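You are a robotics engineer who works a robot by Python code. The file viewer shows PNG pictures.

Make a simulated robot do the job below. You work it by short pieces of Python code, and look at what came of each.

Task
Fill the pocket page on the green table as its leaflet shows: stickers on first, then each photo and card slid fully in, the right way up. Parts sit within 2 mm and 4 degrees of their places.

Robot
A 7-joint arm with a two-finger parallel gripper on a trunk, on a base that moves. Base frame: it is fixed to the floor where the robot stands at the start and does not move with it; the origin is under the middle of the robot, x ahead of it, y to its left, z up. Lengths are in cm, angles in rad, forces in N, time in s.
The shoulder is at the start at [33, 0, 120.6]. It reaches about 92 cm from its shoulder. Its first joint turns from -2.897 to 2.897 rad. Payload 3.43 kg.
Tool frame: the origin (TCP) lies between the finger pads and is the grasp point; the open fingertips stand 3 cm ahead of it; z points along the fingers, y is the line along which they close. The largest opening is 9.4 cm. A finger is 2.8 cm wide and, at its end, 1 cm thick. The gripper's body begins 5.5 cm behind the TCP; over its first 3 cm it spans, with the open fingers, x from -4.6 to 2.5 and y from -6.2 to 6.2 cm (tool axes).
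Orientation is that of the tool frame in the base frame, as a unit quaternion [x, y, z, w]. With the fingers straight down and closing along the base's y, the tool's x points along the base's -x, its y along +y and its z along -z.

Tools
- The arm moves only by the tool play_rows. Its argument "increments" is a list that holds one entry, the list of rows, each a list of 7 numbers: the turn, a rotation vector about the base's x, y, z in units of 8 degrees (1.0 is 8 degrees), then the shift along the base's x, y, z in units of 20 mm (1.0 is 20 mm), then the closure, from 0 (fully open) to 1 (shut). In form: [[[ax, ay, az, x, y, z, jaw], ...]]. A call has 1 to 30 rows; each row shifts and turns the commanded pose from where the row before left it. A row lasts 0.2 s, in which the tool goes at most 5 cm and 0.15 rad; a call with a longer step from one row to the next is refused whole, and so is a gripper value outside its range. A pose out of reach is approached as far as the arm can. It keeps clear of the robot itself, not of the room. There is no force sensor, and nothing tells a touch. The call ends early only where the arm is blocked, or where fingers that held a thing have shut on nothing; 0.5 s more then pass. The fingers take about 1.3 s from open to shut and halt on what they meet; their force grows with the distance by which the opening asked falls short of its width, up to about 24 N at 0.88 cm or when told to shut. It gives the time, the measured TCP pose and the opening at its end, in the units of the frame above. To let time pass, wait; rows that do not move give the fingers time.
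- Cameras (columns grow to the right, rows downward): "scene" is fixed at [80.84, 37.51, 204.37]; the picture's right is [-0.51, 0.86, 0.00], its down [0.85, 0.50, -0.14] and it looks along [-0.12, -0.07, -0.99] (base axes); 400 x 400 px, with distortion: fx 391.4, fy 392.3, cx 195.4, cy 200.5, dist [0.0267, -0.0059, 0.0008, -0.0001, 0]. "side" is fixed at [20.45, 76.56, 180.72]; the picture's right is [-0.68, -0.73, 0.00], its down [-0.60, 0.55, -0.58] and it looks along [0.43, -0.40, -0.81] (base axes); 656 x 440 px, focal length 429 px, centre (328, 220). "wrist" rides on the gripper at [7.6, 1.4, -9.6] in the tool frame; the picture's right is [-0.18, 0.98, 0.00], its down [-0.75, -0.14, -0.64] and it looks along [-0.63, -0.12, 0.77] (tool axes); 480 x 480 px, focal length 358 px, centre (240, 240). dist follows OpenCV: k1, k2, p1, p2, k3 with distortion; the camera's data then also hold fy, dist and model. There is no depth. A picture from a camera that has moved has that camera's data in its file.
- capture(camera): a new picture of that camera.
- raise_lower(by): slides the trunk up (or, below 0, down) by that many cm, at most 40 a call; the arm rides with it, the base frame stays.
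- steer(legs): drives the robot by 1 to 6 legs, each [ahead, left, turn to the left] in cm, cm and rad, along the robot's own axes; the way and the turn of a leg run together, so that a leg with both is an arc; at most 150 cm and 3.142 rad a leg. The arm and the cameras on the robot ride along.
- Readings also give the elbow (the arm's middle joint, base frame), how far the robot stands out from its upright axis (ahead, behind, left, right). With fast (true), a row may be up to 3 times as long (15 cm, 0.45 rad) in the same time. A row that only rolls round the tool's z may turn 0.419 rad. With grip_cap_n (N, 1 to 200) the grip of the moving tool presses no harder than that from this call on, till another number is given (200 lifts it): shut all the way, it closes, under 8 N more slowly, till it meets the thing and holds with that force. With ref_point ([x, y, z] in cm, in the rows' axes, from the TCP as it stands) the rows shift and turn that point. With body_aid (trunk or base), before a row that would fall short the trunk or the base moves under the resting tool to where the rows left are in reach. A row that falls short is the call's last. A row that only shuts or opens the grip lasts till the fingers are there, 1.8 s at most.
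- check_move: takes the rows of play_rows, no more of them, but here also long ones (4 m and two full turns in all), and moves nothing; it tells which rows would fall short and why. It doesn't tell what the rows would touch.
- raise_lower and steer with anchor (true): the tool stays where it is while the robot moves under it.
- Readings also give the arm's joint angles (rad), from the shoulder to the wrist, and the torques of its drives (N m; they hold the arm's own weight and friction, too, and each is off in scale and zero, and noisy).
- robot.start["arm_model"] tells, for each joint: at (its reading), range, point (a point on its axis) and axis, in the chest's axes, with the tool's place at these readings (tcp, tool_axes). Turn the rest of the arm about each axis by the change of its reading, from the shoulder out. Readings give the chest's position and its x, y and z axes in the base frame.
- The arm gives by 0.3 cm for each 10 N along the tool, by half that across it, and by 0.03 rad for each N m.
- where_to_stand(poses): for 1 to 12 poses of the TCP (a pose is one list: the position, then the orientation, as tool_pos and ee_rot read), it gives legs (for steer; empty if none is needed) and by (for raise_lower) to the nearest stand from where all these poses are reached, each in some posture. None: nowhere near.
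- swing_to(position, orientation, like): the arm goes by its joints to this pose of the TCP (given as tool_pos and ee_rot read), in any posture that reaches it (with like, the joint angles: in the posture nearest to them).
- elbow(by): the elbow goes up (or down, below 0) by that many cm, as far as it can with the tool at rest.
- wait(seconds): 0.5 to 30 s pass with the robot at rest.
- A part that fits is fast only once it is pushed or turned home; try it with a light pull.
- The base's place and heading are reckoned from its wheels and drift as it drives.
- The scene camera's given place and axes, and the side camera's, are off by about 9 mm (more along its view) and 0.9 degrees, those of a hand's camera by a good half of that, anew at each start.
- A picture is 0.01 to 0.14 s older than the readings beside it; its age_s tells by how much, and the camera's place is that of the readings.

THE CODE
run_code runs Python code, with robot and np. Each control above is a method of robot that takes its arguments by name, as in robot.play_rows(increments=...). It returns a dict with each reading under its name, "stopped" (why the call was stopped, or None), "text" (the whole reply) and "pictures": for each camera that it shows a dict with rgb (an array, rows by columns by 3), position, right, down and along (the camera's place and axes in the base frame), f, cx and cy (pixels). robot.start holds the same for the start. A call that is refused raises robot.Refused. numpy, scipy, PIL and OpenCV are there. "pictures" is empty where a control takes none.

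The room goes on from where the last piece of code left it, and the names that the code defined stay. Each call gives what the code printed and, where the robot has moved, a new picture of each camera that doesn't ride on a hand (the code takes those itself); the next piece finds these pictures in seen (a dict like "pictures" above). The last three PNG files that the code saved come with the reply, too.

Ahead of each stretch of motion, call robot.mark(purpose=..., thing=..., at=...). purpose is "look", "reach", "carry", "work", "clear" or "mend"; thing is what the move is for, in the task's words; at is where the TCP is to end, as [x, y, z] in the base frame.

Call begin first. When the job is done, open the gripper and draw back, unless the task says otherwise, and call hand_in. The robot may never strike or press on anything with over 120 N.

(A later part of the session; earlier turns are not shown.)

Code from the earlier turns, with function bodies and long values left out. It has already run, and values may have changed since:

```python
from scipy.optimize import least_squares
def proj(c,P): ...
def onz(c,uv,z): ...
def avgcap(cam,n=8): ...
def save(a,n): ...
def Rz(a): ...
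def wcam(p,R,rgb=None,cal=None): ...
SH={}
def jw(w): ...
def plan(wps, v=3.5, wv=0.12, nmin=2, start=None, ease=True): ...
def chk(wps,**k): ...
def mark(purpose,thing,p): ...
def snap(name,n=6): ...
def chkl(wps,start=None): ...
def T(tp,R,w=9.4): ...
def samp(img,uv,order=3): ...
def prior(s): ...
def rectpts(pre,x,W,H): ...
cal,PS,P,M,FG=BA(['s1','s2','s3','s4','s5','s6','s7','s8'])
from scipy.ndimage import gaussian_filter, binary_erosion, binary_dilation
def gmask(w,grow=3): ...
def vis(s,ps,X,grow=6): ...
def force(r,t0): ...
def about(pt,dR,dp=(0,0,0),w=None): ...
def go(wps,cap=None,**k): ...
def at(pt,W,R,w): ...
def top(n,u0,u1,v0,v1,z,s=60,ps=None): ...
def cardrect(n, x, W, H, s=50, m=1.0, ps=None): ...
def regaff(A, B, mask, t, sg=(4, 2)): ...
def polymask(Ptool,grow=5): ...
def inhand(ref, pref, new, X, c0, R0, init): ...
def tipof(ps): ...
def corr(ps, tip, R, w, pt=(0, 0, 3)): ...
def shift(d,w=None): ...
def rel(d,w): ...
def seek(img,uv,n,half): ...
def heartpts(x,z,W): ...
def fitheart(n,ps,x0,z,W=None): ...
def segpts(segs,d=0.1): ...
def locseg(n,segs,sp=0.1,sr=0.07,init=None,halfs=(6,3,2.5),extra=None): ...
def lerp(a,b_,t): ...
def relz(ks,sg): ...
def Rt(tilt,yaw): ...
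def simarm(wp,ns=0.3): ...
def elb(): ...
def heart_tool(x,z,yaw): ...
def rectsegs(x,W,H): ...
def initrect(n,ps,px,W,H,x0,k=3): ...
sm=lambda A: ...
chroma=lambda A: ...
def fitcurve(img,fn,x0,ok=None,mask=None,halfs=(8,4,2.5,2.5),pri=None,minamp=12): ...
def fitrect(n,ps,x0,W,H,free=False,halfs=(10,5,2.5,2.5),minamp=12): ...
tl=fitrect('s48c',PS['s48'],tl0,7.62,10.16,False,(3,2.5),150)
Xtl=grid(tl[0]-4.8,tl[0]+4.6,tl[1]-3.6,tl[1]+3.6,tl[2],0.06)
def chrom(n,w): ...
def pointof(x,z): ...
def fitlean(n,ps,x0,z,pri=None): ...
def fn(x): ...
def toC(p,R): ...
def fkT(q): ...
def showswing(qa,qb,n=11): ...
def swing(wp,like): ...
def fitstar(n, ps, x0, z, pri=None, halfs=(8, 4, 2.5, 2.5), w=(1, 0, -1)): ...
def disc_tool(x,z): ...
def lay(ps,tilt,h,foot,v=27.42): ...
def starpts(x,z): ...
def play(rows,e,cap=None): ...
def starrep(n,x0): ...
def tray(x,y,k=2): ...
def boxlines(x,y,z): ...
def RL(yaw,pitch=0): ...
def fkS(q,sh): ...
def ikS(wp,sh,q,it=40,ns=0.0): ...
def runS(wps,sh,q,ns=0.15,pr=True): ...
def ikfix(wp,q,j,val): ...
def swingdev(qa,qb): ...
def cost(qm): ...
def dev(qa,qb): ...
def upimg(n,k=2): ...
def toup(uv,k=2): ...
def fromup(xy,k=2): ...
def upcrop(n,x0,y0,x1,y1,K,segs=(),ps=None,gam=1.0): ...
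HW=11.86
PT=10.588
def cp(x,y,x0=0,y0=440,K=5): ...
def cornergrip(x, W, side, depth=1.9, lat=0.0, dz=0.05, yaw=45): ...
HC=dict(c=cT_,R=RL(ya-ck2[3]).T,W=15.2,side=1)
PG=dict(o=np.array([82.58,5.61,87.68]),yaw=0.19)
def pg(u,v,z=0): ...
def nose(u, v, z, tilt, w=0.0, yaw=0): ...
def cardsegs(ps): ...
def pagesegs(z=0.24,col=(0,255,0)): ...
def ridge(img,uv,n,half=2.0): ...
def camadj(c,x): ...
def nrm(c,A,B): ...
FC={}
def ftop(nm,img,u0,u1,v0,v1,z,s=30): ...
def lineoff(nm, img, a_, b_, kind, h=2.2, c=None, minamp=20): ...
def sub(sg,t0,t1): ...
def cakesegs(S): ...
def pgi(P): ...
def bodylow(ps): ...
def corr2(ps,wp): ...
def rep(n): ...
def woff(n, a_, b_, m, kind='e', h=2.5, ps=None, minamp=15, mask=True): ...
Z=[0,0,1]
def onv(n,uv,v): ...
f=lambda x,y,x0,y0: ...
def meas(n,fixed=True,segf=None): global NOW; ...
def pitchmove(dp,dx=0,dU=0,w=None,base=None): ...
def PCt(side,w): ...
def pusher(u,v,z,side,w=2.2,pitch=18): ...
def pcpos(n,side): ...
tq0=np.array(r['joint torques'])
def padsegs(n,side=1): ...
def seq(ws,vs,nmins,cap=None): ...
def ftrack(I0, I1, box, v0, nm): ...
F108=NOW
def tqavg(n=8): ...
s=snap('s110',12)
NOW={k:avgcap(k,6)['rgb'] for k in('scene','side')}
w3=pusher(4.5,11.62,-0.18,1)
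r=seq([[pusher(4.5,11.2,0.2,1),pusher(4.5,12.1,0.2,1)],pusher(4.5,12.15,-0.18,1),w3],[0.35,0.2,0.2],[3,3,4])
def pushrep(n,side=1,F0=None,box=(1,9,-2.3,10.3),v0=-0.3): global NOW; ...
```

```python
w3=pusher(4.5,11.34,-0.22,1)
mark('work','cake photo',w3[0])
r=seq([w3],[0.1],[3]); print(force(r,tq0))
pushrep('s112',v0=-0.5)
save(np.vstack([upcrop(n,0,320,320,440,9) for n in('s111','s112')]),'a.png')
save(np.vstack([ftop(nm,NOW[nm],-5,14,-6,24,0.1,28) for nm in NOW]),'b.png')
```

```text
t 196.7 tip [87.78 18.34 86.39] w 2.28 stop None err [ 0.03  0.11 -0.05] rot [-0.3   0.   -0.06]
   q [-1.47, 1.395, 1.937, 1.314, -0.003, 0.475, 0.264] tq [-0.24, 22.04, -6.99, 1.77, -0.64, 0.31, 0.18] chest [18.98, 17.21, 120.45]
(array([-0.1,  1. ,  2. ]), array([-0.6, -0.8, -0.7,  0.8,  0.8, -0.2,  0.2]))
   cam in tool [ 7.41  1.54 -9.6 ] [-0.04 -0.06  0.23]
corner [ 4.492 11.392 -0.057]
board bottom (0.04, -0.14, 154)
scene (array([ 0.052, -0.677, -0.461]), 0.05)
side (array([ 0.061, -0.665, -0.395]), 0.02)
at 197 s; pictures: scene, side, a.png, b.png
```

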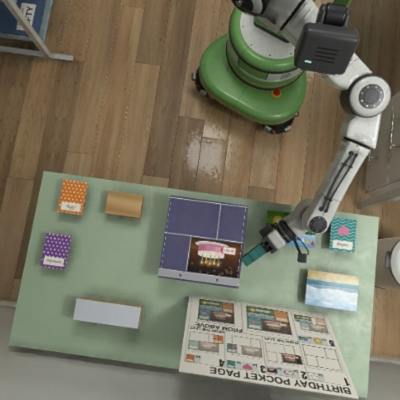

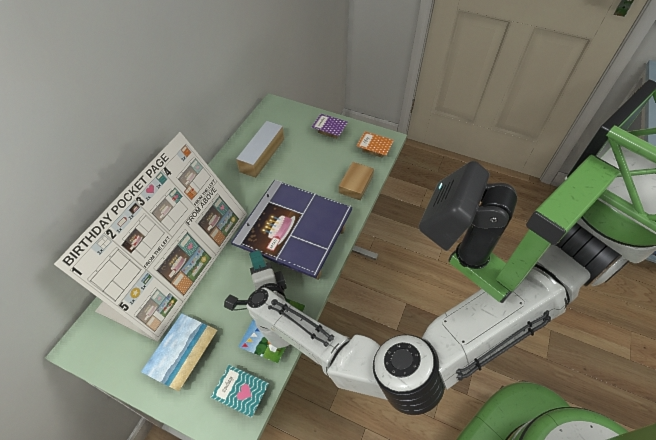

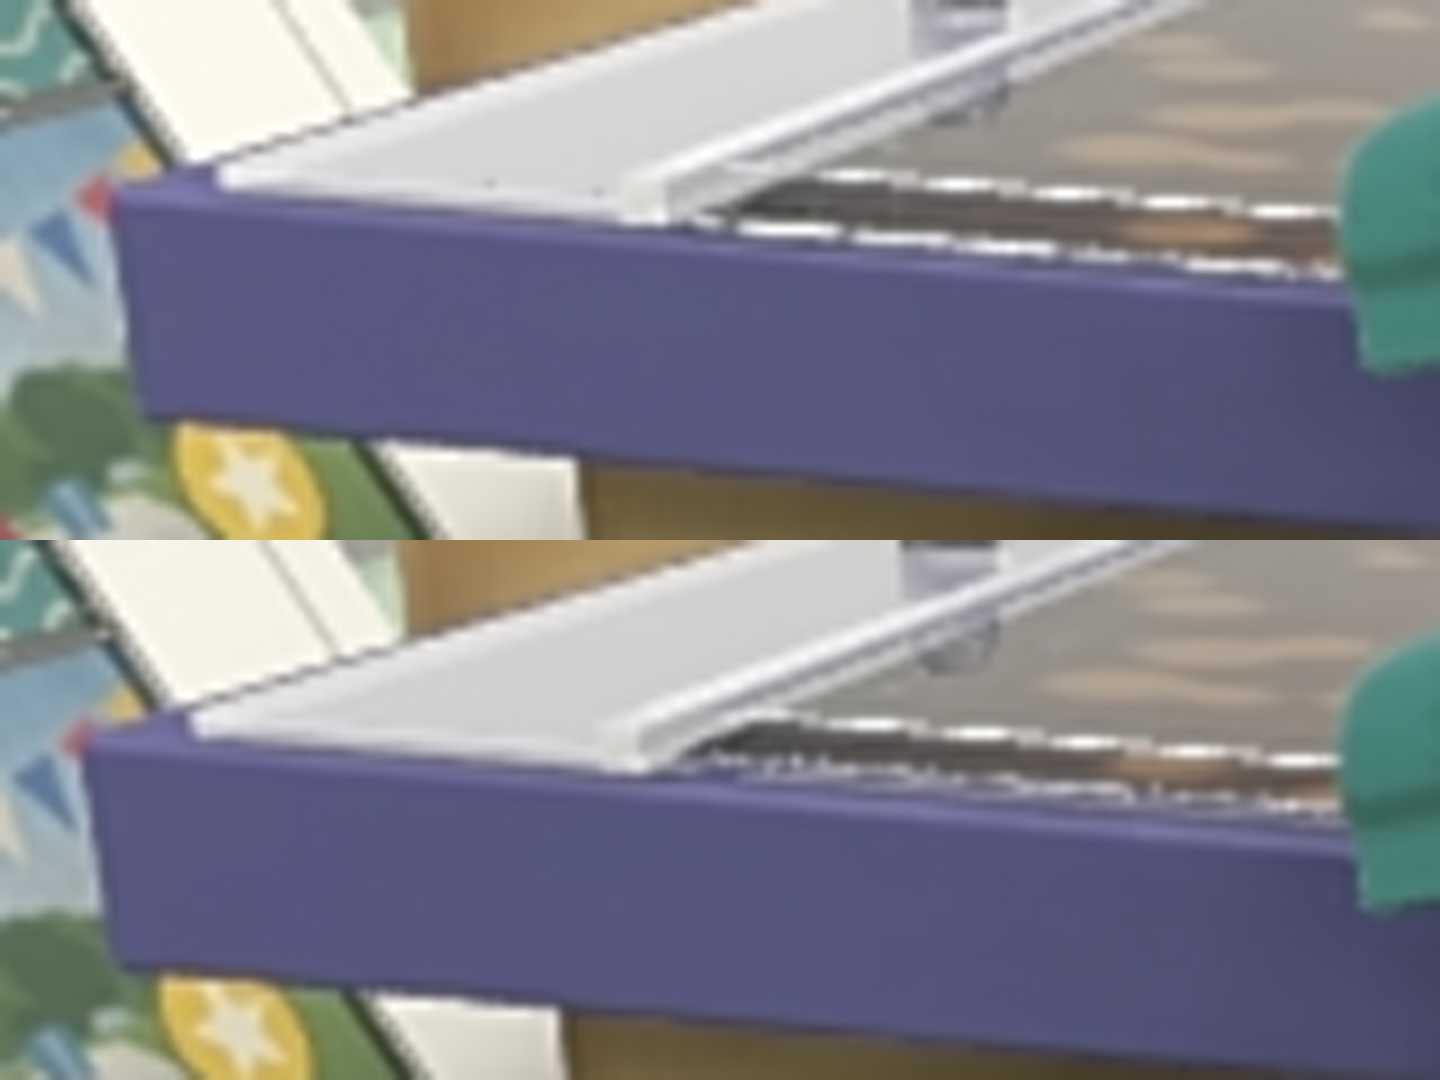

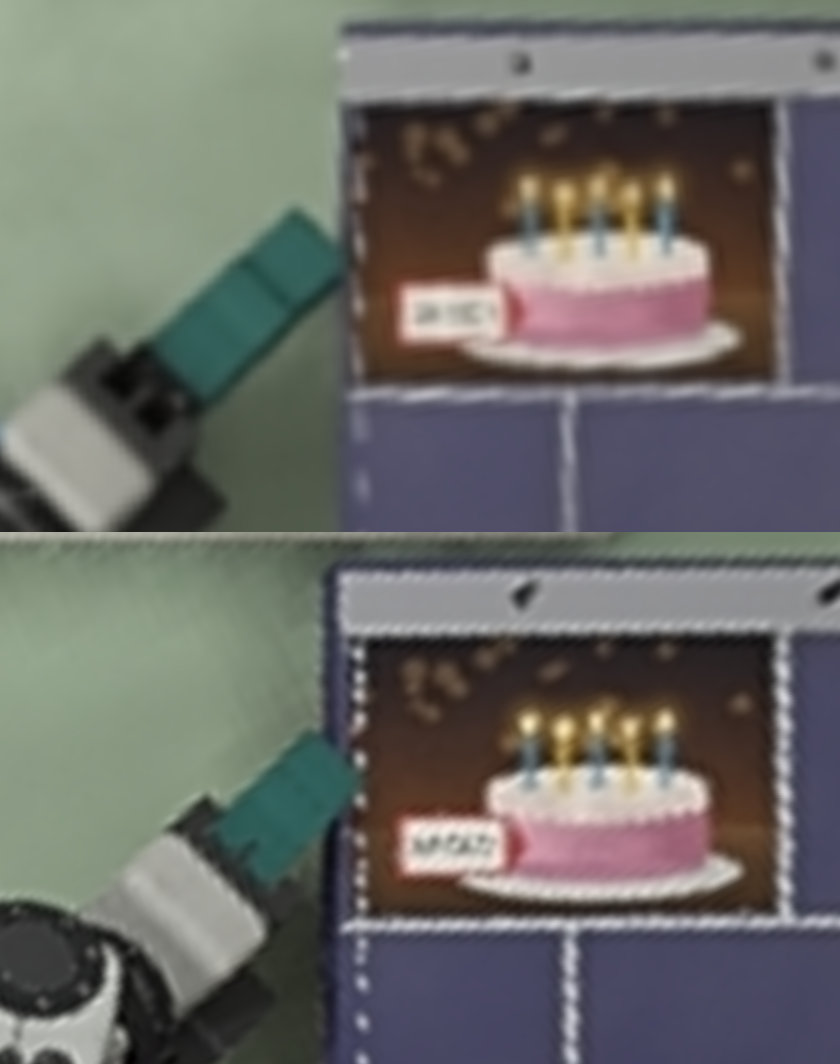

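```python
F112=NOW
w3=pusher(4.5,11.22,-0.22,1)
mark('work','cake photo',w3[0])
r=seq([w3],[0.1],[2]); print(force(r,tq0))
pushrep('s113',F0=F112,v0=0,box=(1,9,-2.8,10.2))
save(np.vstack([upcrop(n,0,320,320,440,9) for n in('s112','s113')]),'a.png')
C1=[T([84,23,91],RL(-40,22),2.2),T([73,32,93],RL(0,20),1.8),T([67,40.5,91],RL(45,8),1.8),T([68,41.6,84],RL(45,0),1.8),T([71.6,45.3,83.6],RL(45),1.6)]
D1=[T([71,45,92],RL(45),0),T([71,15,93],RL(45),0),T([74,-10,93],RL(45),0),T([84.2,-14,91],RL(45,3),0),T([84.2,-12.5,88],RL(45,5),0),T([84.2,-7.5,87.5],RL(45,8),0),T([87.8,-7,86.4],RL(45,18),0)]
chkl(C1+D1); simarm(C1+D1,0.1)
```

```text
t 197.4 tip [87.75 18.3  86.39] w 2.28 stop None err [-0.    0.19 -0.05] rot [-0.24  0.02 -0.11]
   q [-1.47, 1.395, 1.937, 1.319, -0.005, 0.469, 0.265] tq [1.24, 21.29, -7.06, 2.86, -0.75, 0.66, 0.21] chest [18.97, 17.23, 120.45]
(array([-0.4,  3.3,  2.2]), array([-0.6, -0.8, -0.8,  0.8,  1. , -0.2,  0.8]))
   cam in tool [ 7.3   1.39 -9.6 ] [-0.16  0.09  0.16]
corner [ 4.438 11.299 -0.096]
board bottom (0.022, -0.1, 154)
scene (array([ 0.001, -0.007,  0.   ]), 0.0)
side (array([-0.003, -0.002,  0.029]), 0.01)
every row is in reach
   sim [-1.62  1.56  1.97  1.56  0.04  0.34  0.11] 0.0 elbow [ 40.  42. 119.] wrist [ 67.  37. 100.] J5end [ 70.  36. 106.]
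   sim [-2.09  1.43  1.89  2.13 -0.09 -0.49  0.25] 0.0 elbow [ 23.  45. 114.] wrist [ 51.  32. 101.] J5end [ 53.  34. 107.]
   sim [-2.28  0.89  1.9   2.26  0.5  -1.24  0.27] 0.0 elbow [19. 36. 96.] wrist [51. 24. 94.] J5end [ 50.  26. 100.]
   sim [-2.23  0.84  2.07  2.02  0.87 -1.17 -0.04] 0.0 elbow [20. 35. 94.] wrist [51. 25. 84.] J5end [52. 25. 90.]
   sim [-2.11  0.85  1.94  1.87  0.83 -1.1  -0.08] 0.0 elbow [23. 36. 95.] wrist [55. 29. 84.] J5end [55. 28. 90.]
   sim [-2.15  0.94  1.85  2.07  0.64 -1.16  0.1 ] 0.0 elbow [22. 38. 98.] wrist [54. 28. 92.] J5end [54. 29. 98.]
   sim [-1.77  0.43  1.94  2.27  1.13 -1.61  0.49] 0.0 elbow [30. 22. 86.] wrist [54. -2. 93.] J5end [52.  1. 99.]
   sim [-0.29  0.45  0.95  1.76  1.34 -1.92  0.46] 0.0 elbow [42.  4. 88.] wrist [ 57. -27.  93.] J5end [ 55. -25.  99.]
   sim [ 0.06  0.65  0.47  1.26  1.27 -1.71  0.27] 0.0 elbow [46. -4. 93.] wrist [ 68. -31.  92.] J5end [ 67. -29.  98.]
   sim [ 0.15  0.59  0.27  1.26  1.34 -1.61  0.25] 0.0 elbow [44. -4. 92.] wrist [ 68. -29.  90.] J5end [ 67. -28.  96.]
   sim [ 0.15  0.47  0.12  1.45  1.34 -1.5   0.36] 0.0 elbow [41. -2. 89.] wrist [ 68. -24.  91.] J5end [ 67. -22.  97.]
   sim [ 0.18  0.56 -0.05  1.37  1.21 -1.45  0.43] 0.0 elbow [44. -4. 91.] wrist [ 72. -23.  94.] J5end [ 71. -20.  99.]
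at 197 s; pictures: scene, side, a.png
```

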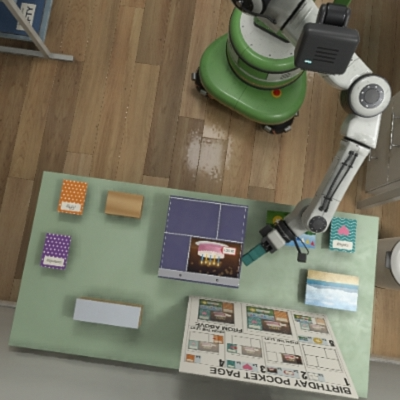

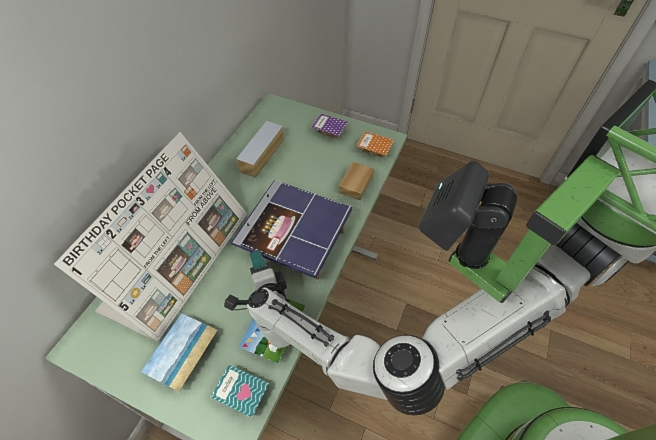

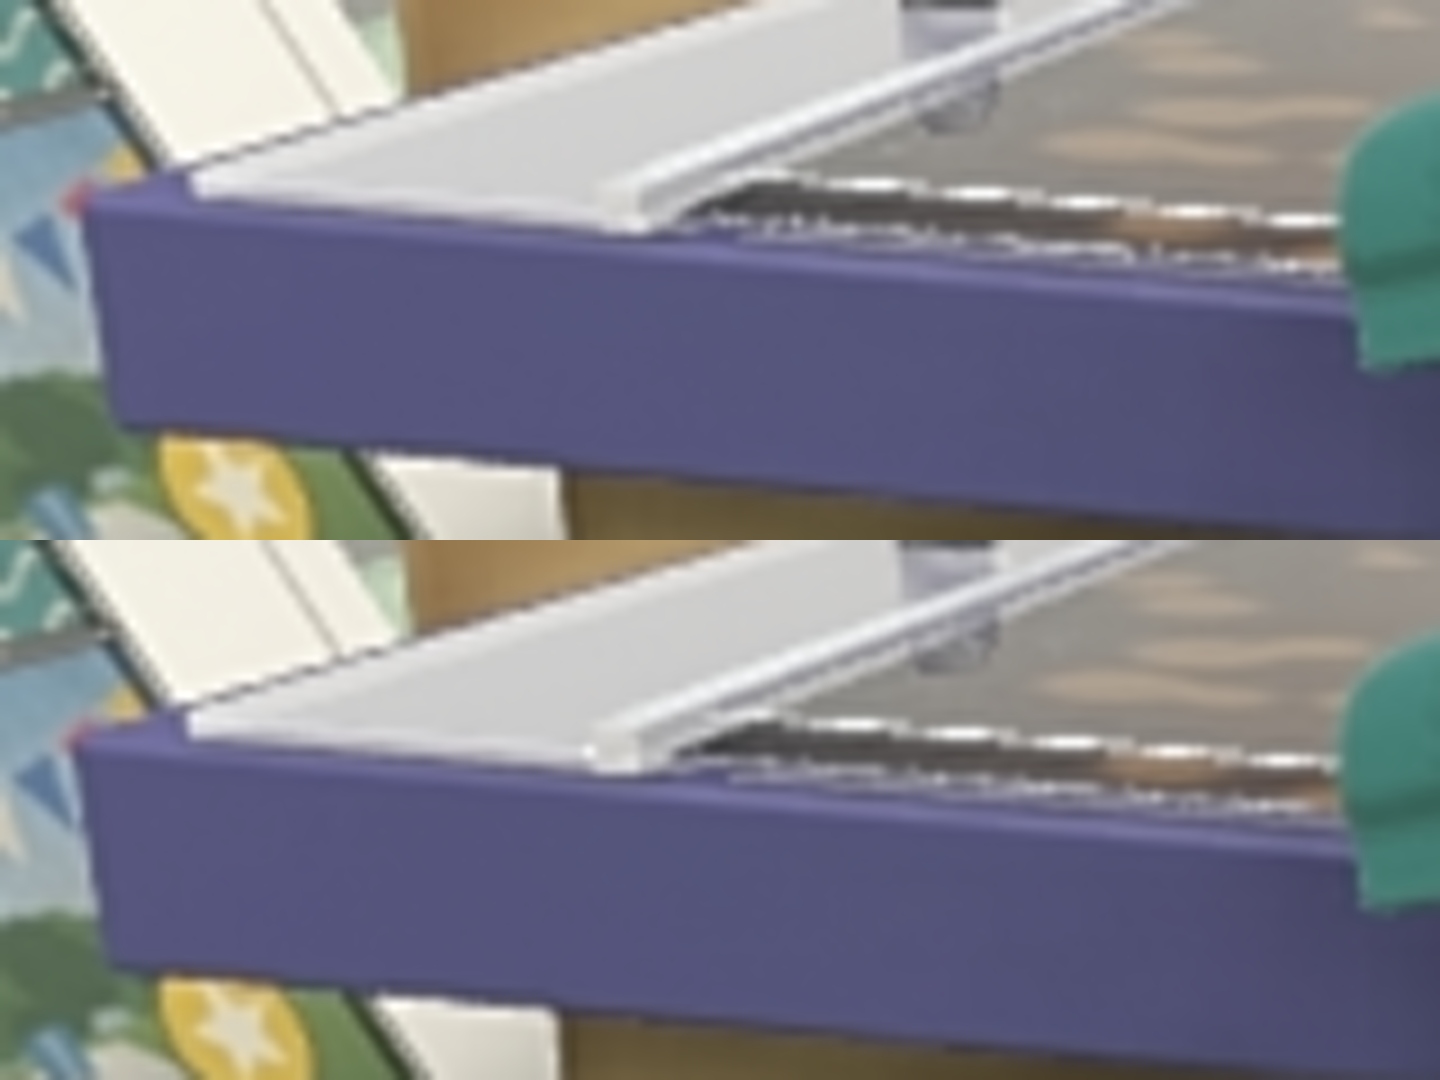

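```python
F113=NOW
w0_=pusher(4.5,12.9,0.15,1)
mark('clear','cake photo',w0_[0])
rows1,e1=plan([w0_],v=0.8,nmin=3,ease=False)
r=play(rows1,e1)
wC=T([67.0,40.6,90.5],RL(45,8),1.8)
mark('reach','teal card',wC[0])
r=go([T([84,24.5,90.5],RL(-36,20),2.2),T([73,32,93],RL(0,16),1.8),wC],v=3.5)
s=snap('s114',10); PS['s114']=prior(s); print(elb())
tl2=np.r_[tl[:3]+[-0.1,-0.09,0.15],tl[3]]; print(tl)
tl2=fitrect('s114',PS['s114'],tl2,7.62,10.13); tl2=fitrect('s114',PS['s114'],tl2,7.62,10.13,halfs=(4,2.5,2.5))
save(upcrop('s114',0,400,660,960,4,rectsegs(tl2,7.62,10.13)),'a.png')
NOW={k:avgcap(k,8)['rgb'] for k in('scene','side')}; F114=NOW
for nm in NOW: print(nm,ftrack(F113[nm],NOW[nm],(1,9,-2.8,10.2),0,nm))
```

```text
t 198.3 tip [87.67 19.8  86.73] w 2.23 stop None err [-0.07  0.02 -0.08] rot [-0.24  0.04 -0.24]
   q [-1.478, 1.401, 1.936, 1.288, 0.005, 0.511, 0.253] tq [0.19, 22.99, -8.35, 1.29, -0.68, 0.47, 0.09] chest [18.98, 17.21, 120.44]
t 202.3 tip [66.92 40.56 90.37] w 1.95 stop None err [-0.07 -0.05 -0.13] rot [-0.23 -0.03  0.27]
   q [-2.429, 0.688, 1.874, 2.248, 0.504, -1.079, 0.473] tq [-0.01, 8.42, -5.04, 7.64, 0.46, 0.51, 0.06] chest [18.91, 17.17, 120.51]
   cam in tool [ 7.7   1.49 -9.8 ] [-0.04 -0.06  0.02]
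[17.5 30.6 91.3]
[75.36427027 47.61698329 83.51742114  0.22515861]
   rect [76.229 47.926 82.979  1.332] rms 0.51 n 284
   rect [76.346 47.953 82.921  1.094] rms 0.58 n 284
scene (array([-0.001,  0.009, -0.034]), 0.01)
side (array([-0.003,  0.012, -0.042]), 0.01)
at 202 s; pictures: scene, side, a.png
```

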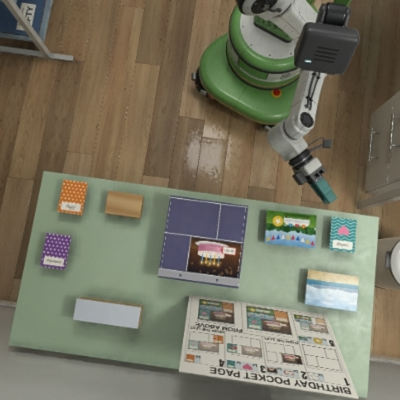

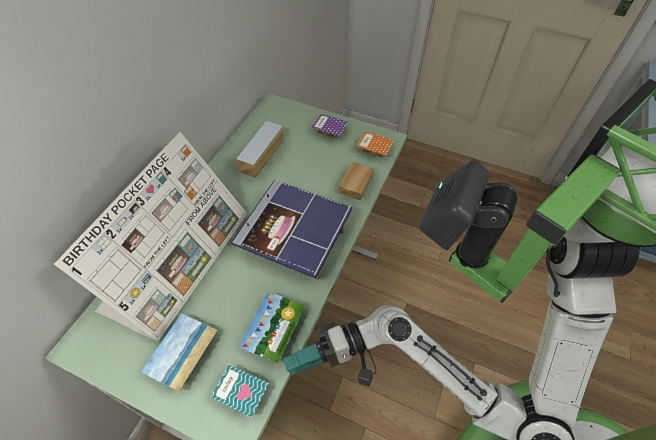

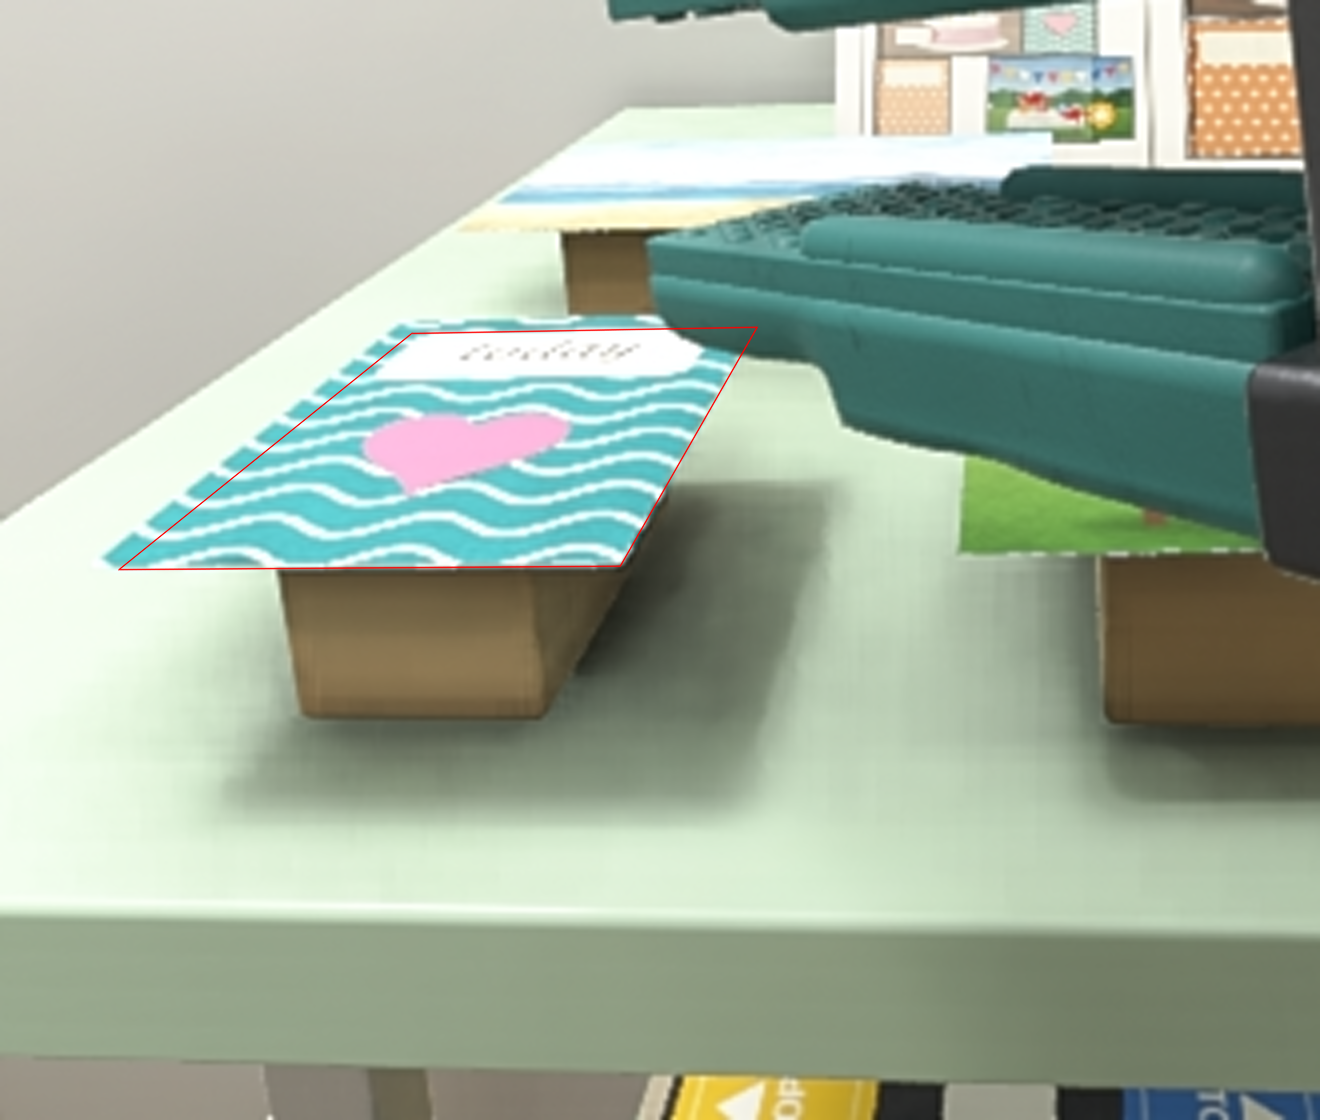

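```python
def initup(n,px,W,x0,org=(0,400,4)):
    c=wcam(*PS[n]); f=lambda x:np.concatenate([proj(c,rectpts('',x,W,10.13)[m])-cp(*q,*org) for m,q in px.items()])
    o=least_squares(f,x0); print('   init',o.x.round(2),o.fun.round(1)); return o.x
def texfit(n,ref,xr,X,x0,ps=None,sgs=(2.0,0.9)):
    # card pose (U,V,z,yaw) in shot n by its texture in shot ref, where it lay at xr
    a,b_=SH[ref],SH[n]; ps=ps or PS[n]; L=(X-xr[:3])@Rz(xr[3]); W=lambda x:x[:3]+L@Rz(x[3]).T
    k=vis(a,PS[ref],X)&vis(b_,ps,W(x0),4); X=X[k][::2]; L=L[k][::2]; x=np.array(x0,float)
    for sg in sgs:
        A=samp(gaussian_filter(a['rgb'],(sg*1.8,sg*1.8,0)),proj(wcam(*PS[ref]),X),1); I=gaussian_filter(b_['rgb'],(sg,sg,0))
        Xc=L[:,:2]/L[:,:2].std(0); Bs=np.c_[np.ones(len(X)),Xc]; Q=[np.linalg.qr(np.c_[Bs*A[:,[i]],Bs])[0] for i in range(3)]
        def f(x): B=samp(I,proj(wcam(*ps),W(x)),1); return np.concatenate([(B[:,i]-Q[i]@(Q[i].T@B[:,i])) for i in range(3)])/B.std(0).mean()
        o=least_squares(f,x,x_scale=0.1,jac=lambda x:np.stack([(f(x+e*0.01)-f(x-e*0.01))/0.02 for e in np.eye(4)],1),max_nfev=25,loss='soft_l1',f_scale=0.5); x=o.x
    print('   tex',x.round(3),'rms %.2f n %d'%(o.fun.std(),len(X))); return x
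x=initup('s114',dict(NL=(98,564),NR=(622,569),FL=(410,316)),7.62,np.r_[tl[:3]+[-0.1,-0.09,0.15],tl[3]])
for ref in('s64','s66'):
    if ref in PS: tl2=texfit('s114',ref,tl,Xtl,x,sgs=(1.2,0.7))
tl3=fitrect('s114',PS['s114'],tl2,7.62,10.13,halfs=(2,1.5))
cw=wcam(*PS['s114'])
print('block foot',onz(cw,[cp(545,718,0,400,4),cp(303,718,0,400,4)],tl2[2]-3.55).round(2),{k:v.round(2) for k,v in rectpts('',tl2,7.62,10.13).items()})
print('table edge',onz(cw,[cp(100,908,0,400,4),cp(1200,930,0,400,4)],tl2[2]-3.6).round(2))
save(upcrop('s114',0,520,440,720,6,rectsegs(tl2,7.62,10.13)),'a.png')
```

```text
init [75.33 47.46 83.54  0.35] [-0.2 -0.6  1.1  0.1 -1.4  0.7]
   tex [75.491 47.681 83.469  1.069] rms 0.43 n 3899
   tex [75.521 47.706 83.456  1.059] rms 0.43 n 3930
   rect [75.155 47.522 83.584  1.177] rms 0.33 n 284
block foot [[72.07 45.77 79.91]
 [71.99 49.68 79.91]] {'FL': array([80.51, 51.61, 83.46]), 'FR': array([80.66, 43.99, 83.46]), 'NR': array([70.53, 43.8 , 83.46]), 'NL': array([70.39, 51.42, 83.46])}
table edge [[67.95 50.26 79.86]
 [68.04 35.98 79.86]]
at 202 s; pictures: a.png
```

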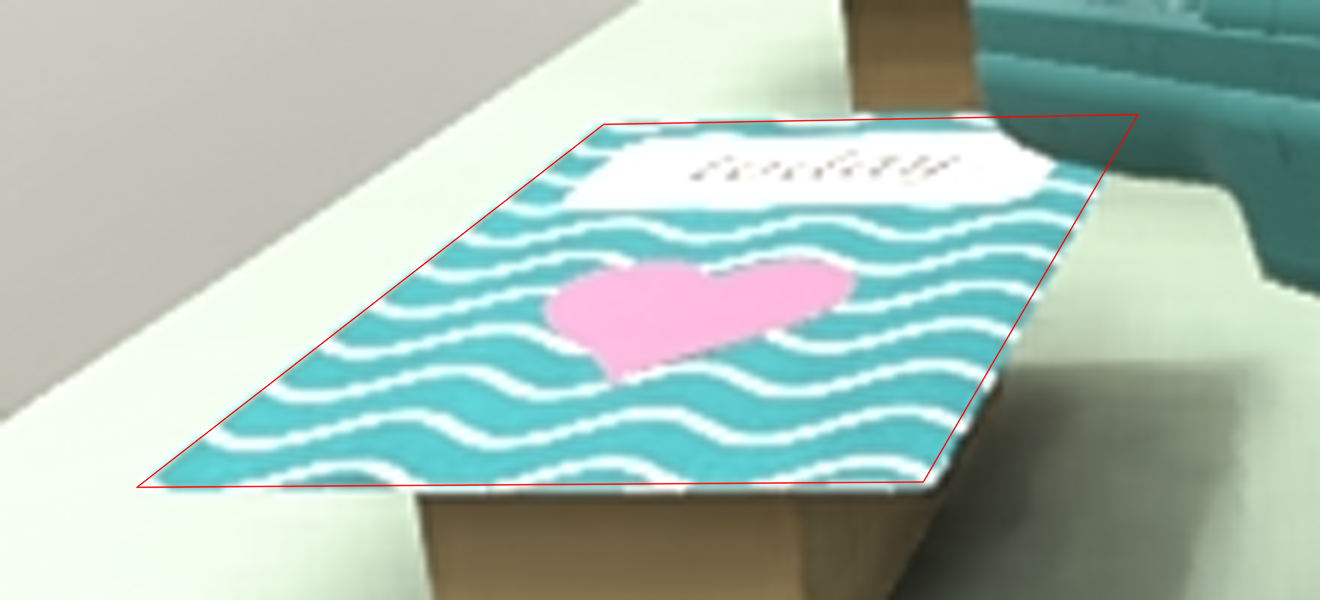

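```python
def fitrect2(n,x0,W,w=None,halfs=(3,2,2),minamp=40,zfix=None):
    c=wcam(*PS[n]); A0,B0=segpts(rectsegs([0,0,0,0],W,10.13),0.05)
    def fn(x): R=Rz(x[3]); return proj(c,x[:3]+A0@R.T),proj(c,x[:3]+B0@R.T)
    img=SH[n]['rgb'] if w is None else chrom(n,w)
    x,e,k=fitcurve(img,fn,x0,None,gmask(SH[n]['r']['gripper_width'],3),halfs,minamp=minamp,pri=None if zfix is None else (lambda x:[(x[2]-zfix)*10]*30)); print('   rect',x.round(3),'rms %.2f n %d'%(e,k)); return x
tl2=fitrect2('s114',[75.2,47.5,83.57,0.8],7.62,(-1,0.3,0.7))
for nm in NOW:
    I=np.dstack([NOW[nm]@np.array([0,-0.6,1.0])]*3)
    print(nm,[lineoff(nm,I,*sg_,'e',2.5) for sg_ in rectsegs(tl2,7.62,10.13)])
save(upcrop('s114',0,520,440,720,6,rectsegs(tl2,7.62,10.13)),'a.png')
```

```text
rect [75.286 47.564 83.556  1.251] rms 0.44 n 547
scene [(-0.636, 0.36, 62), (-0.002, 0.02, 97), (-1.142, -1.41, 10), (-0.614, -0.89, 25)]
side [(-0.582, 0.23, 54), (0.057, -0.03, 87), (-0.15, 0.81, 67), (-0.12, -0.42, 63)]
at 202 s; pictures: a.png
```

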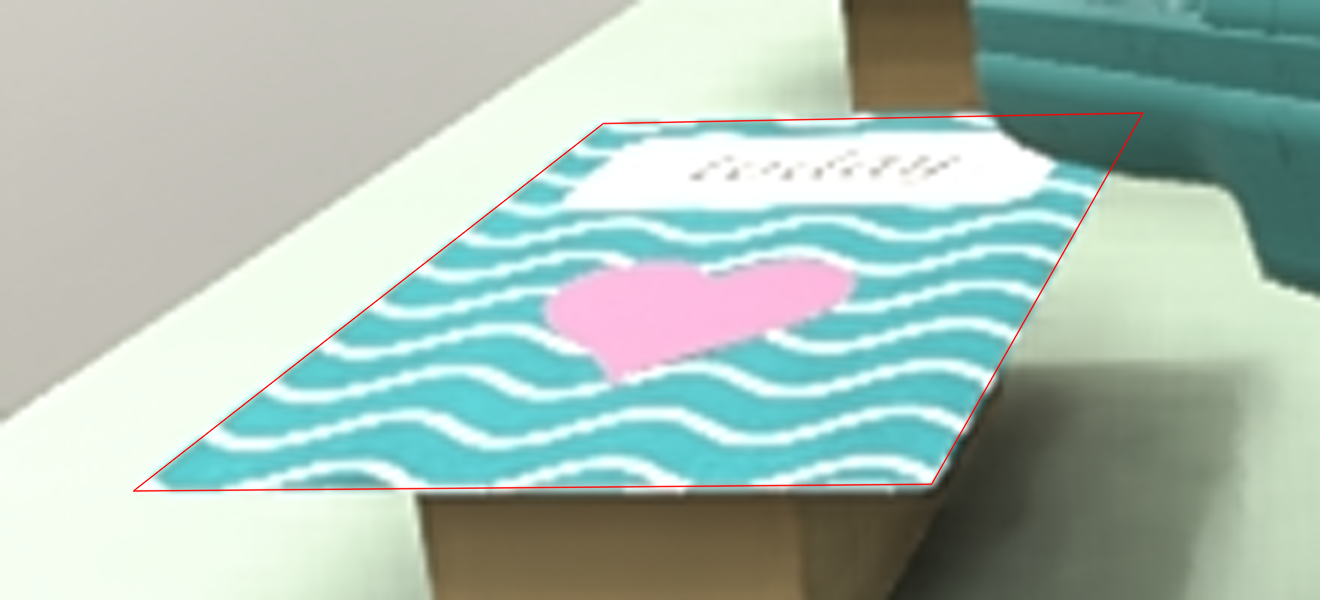

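```python
tg,Rg=cornergrip(tl2,7.62,-1,1.9,0.1); print(tg)
w1=T(tg-Rg[:,2]*3.6+[0,0,1.5],RL(46,2),1.8); w2=T(tg-Rg[:,2]*2.4,Rg,1.8)
mark('reach','teal card',T(tg,Rg)[0])
r=go([w1,w2],v=2.0)
s=snap('s115',10); PS['s115']=prior(s); S=rectsegs(tl2,7.62,10.13)
print('tip',tipof(PS['s115']).round(2),'near edge dz',woff('s115',*S[2],Z,h=4))
save(upcrop('s115',0,340,560,640,5,S),'a.png')
```

```text
[71.47827181 45.01344104 83.60639755]
t 203.9 tip [69.86 43.27 83.46] w 1.95 stop None err [ 0.03 -0.   -0.15] rot [ 0.11  0.02 -0.29]
   q [-2.407, 0.546, 1.915, 1.943, 0.923, -0.85, 0.199] tq [-0.34, 7.67, -4.04, 9.25, 0.47, 0.31, 0.15] chest [18.91, 17.17, 120.55]
   cam in tool [ 7.68  1.51 -9.94] [-0.07  0.09  0.22]
tip [69.73 43.23 83.54] near edge dz (-0.027, 0.18, 114)
at 204 s; pictures: scene, side, a.png
```

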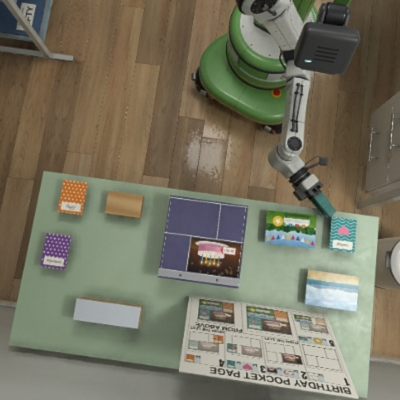

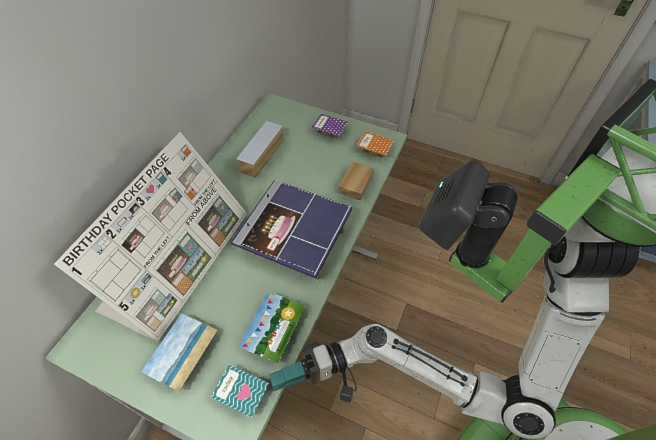

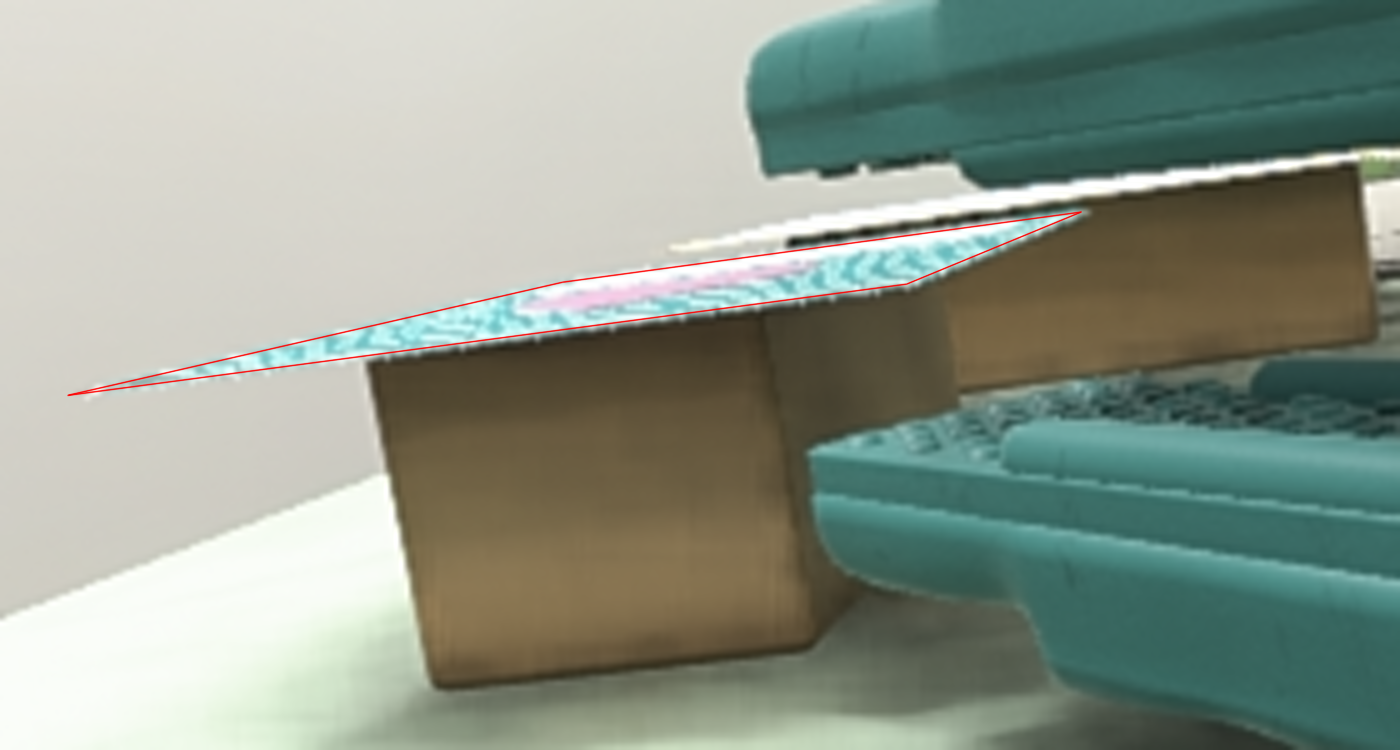

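```python
w1=T(tg+[0.03,0.03,0.04],Rg,1.5)
r=go([w1],v=1.0,nmin=4)
s=snap('s116',10); PS['s116']=prior(s); print('tip',tipof(PS['s116']).round(2),'near edge dz',woff('s116',*S[2],Z,h=4))
a=upcrop('s116',0,380,560,540,5,S)
r=go([shift([0,0,0],0.0)],cap=8,nmin=1)
s=snap('s117',4); PS['s117']=prior(s)
mark('carry','teal card',T([84,-12.5,88.4],RL(45))[0])
r=go([shift([-0.3,0,2.0])],v=1.0,nmin=3)
s=snap('s118',10); PS['s118']=prior(s)
def inhand(x,W,side,na,nb):
    pa=(PS[na][0]+PS[nb][0])/2; Ra=PS[nb][1]; c=Ra.T@(x[:3]-pa); c[1]=0.02
    ya=np.mean([np.degrees(np.arctan2(PS[n][1][1,2],PS[n][1][0,2])) for n in(na,nb)]); print(c.round(2),ya-x[3])
    HC.update(c=c,R=RL(ya-x[3]).T,W=W,side=side)
inhand(tl2,7.62,-1,'s116','s117')
save(np.vstack([a,upcrop('s118',0,380,560,540,5,cardsegs(PS['s118']))]),'a.png')
wD=nose(PT/2,-HW-1.2,2.2,6); print(tipof(wD),bodylow(nose(PT/2,-HW+.4,-0.1,6)))
wsD=[T([70.5,43.5,90.5],RL(45),0),T([69.5,33,92.5],RL(42),0),T([69.5,5,93],RL(36),0),T([73,-9,93],RL(36),0),T([80,-13.5,92],RL(42),0),wD]
chk(wsD)
```

```text
t 205.2 tip [71.35 45.03 83.54] w 1.52 stop None err [-0.17 -0.   -0.11] rot [ 0.07 -0.04 -0.21]
   q [-2.316, 0.545, 1.806, 1.878, 0.902, -0.817, 0.197] tq [-0.29, 8.84, -4.05, 8.19, 0.61, 0.43, 0.12] chest [18.91, 17.17, 120.55]
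   cam in tool [ 7.51  1.4  -9.63] [0.01 0.05 0.2 ]
tip [71.38 45.03 83.59] near edge dz (-0.018, 0.1, 106)
t 206.5 tip [71.32 45.13 83.61] w 0.00 stop None err [-0.19  0.09 -0.04] rot [ 0.07 -0.04 -0.21]
   q [-2.314, 0.545, 1.803, 1.878, 0.899, -0.817, 0.201] tq [0.25, 9.12, -4.46, 8.9, 0.47, 0.3, 0.26] chest [18.91, 17.17, 120.55]
   cam in tool [ 7.53  1.32 -9.78] [-0.14  0.02  0.26]
t 207.6 tip [71.25 44.99 85.58] w 0.00 stop None err [ 0.04 -0.05 -0.07] rot [ 0.07 -0.04 -0.21]
   q [-2.321, 0.572, 1.798, 1.934, 0.838, -0.845, 0.25] tq [-0.47, 9.19, -4.44, 8.83, 0.41, 0.33, 0.24] chest [18.91, 17.17, 120.55]
   cam in tool [ 7.64  1.45 -9.75] [0.01 0.03 0.2 ]
[-1.08  0.02  7.53] 44.80339015301675
[ 83.95928887 -13.65250484  90.51226897] [ -6.51 -22.39  -3.75]
26 rows: every row is in reach
at 208 s; pictures: scene, side, a.png
```

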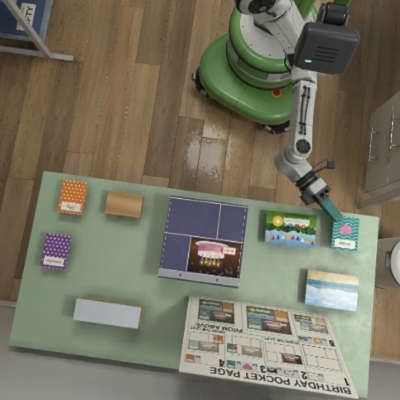

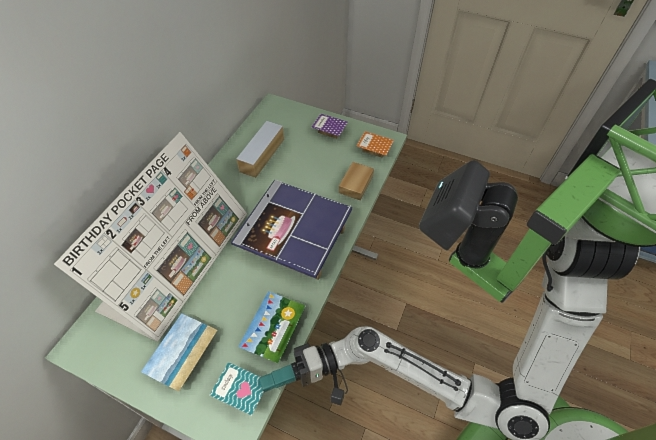

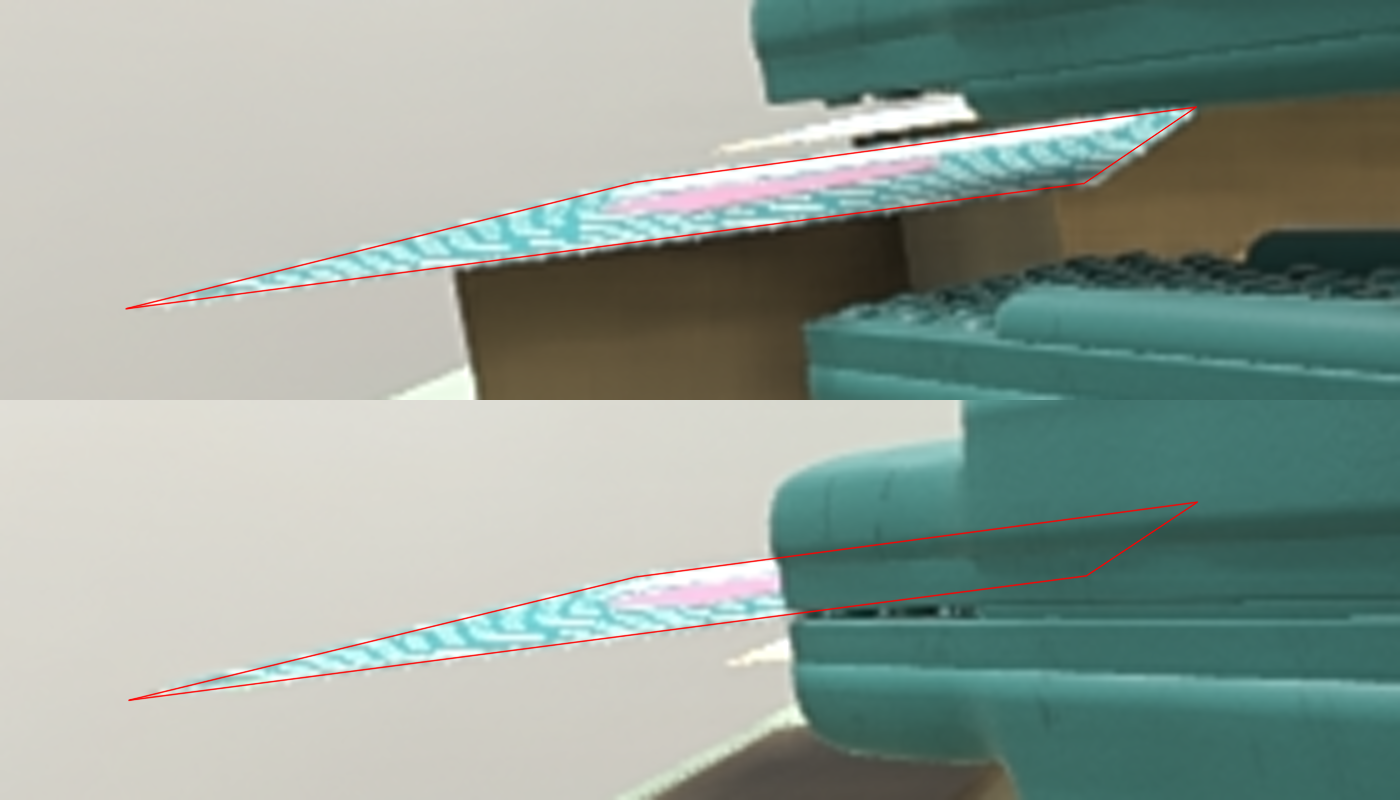

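```python
mark('carry','teal card',wD[0])
r=go(wsD,v=3.5)
s=snap('s119',12); PS['s119']=prior(s); rep('s119'); print(elb())
NOW={k:avgcap(k,8)['rgb'] for k in('scene','side')}
save(upcrop('s119',0,380,480,620,6,cardsegs(PS['s119'])+pagesegs()),'a.png'); save(upcrop('s119',0,380,480,620,6),'b.png')
```

```text
t 213.1 tip [ 84.01 -13.74  90.43] w 0.00 stop None err [ 0.05 -0.09 -0.09] rot [ 0.07 -0.1   0.05]
   q [-2.292, -0.773, 2.183, 1.283, 2.023, -1.124, 0.162] tq [0.46, -19.52, 6.69, 7.99, 0.63, 0.48, 0.15] chest [18.92, 17.15, 120.54]
   cam in tool [ 7.8   1.54 -9.77] [-0.03 -0.1   0.19]
   card corners [[10.28, -13.03, 2.27], [10.29, -20.61, 3.05], [0.16, -20.62, 3.03], [0.15, -13.05, 2.24]] body low [ -6.57 -23.98  -1.44]
[ 35.8 -16.4  95.5]
at 213 s; pictures: scene, side, a.png, b.png
```

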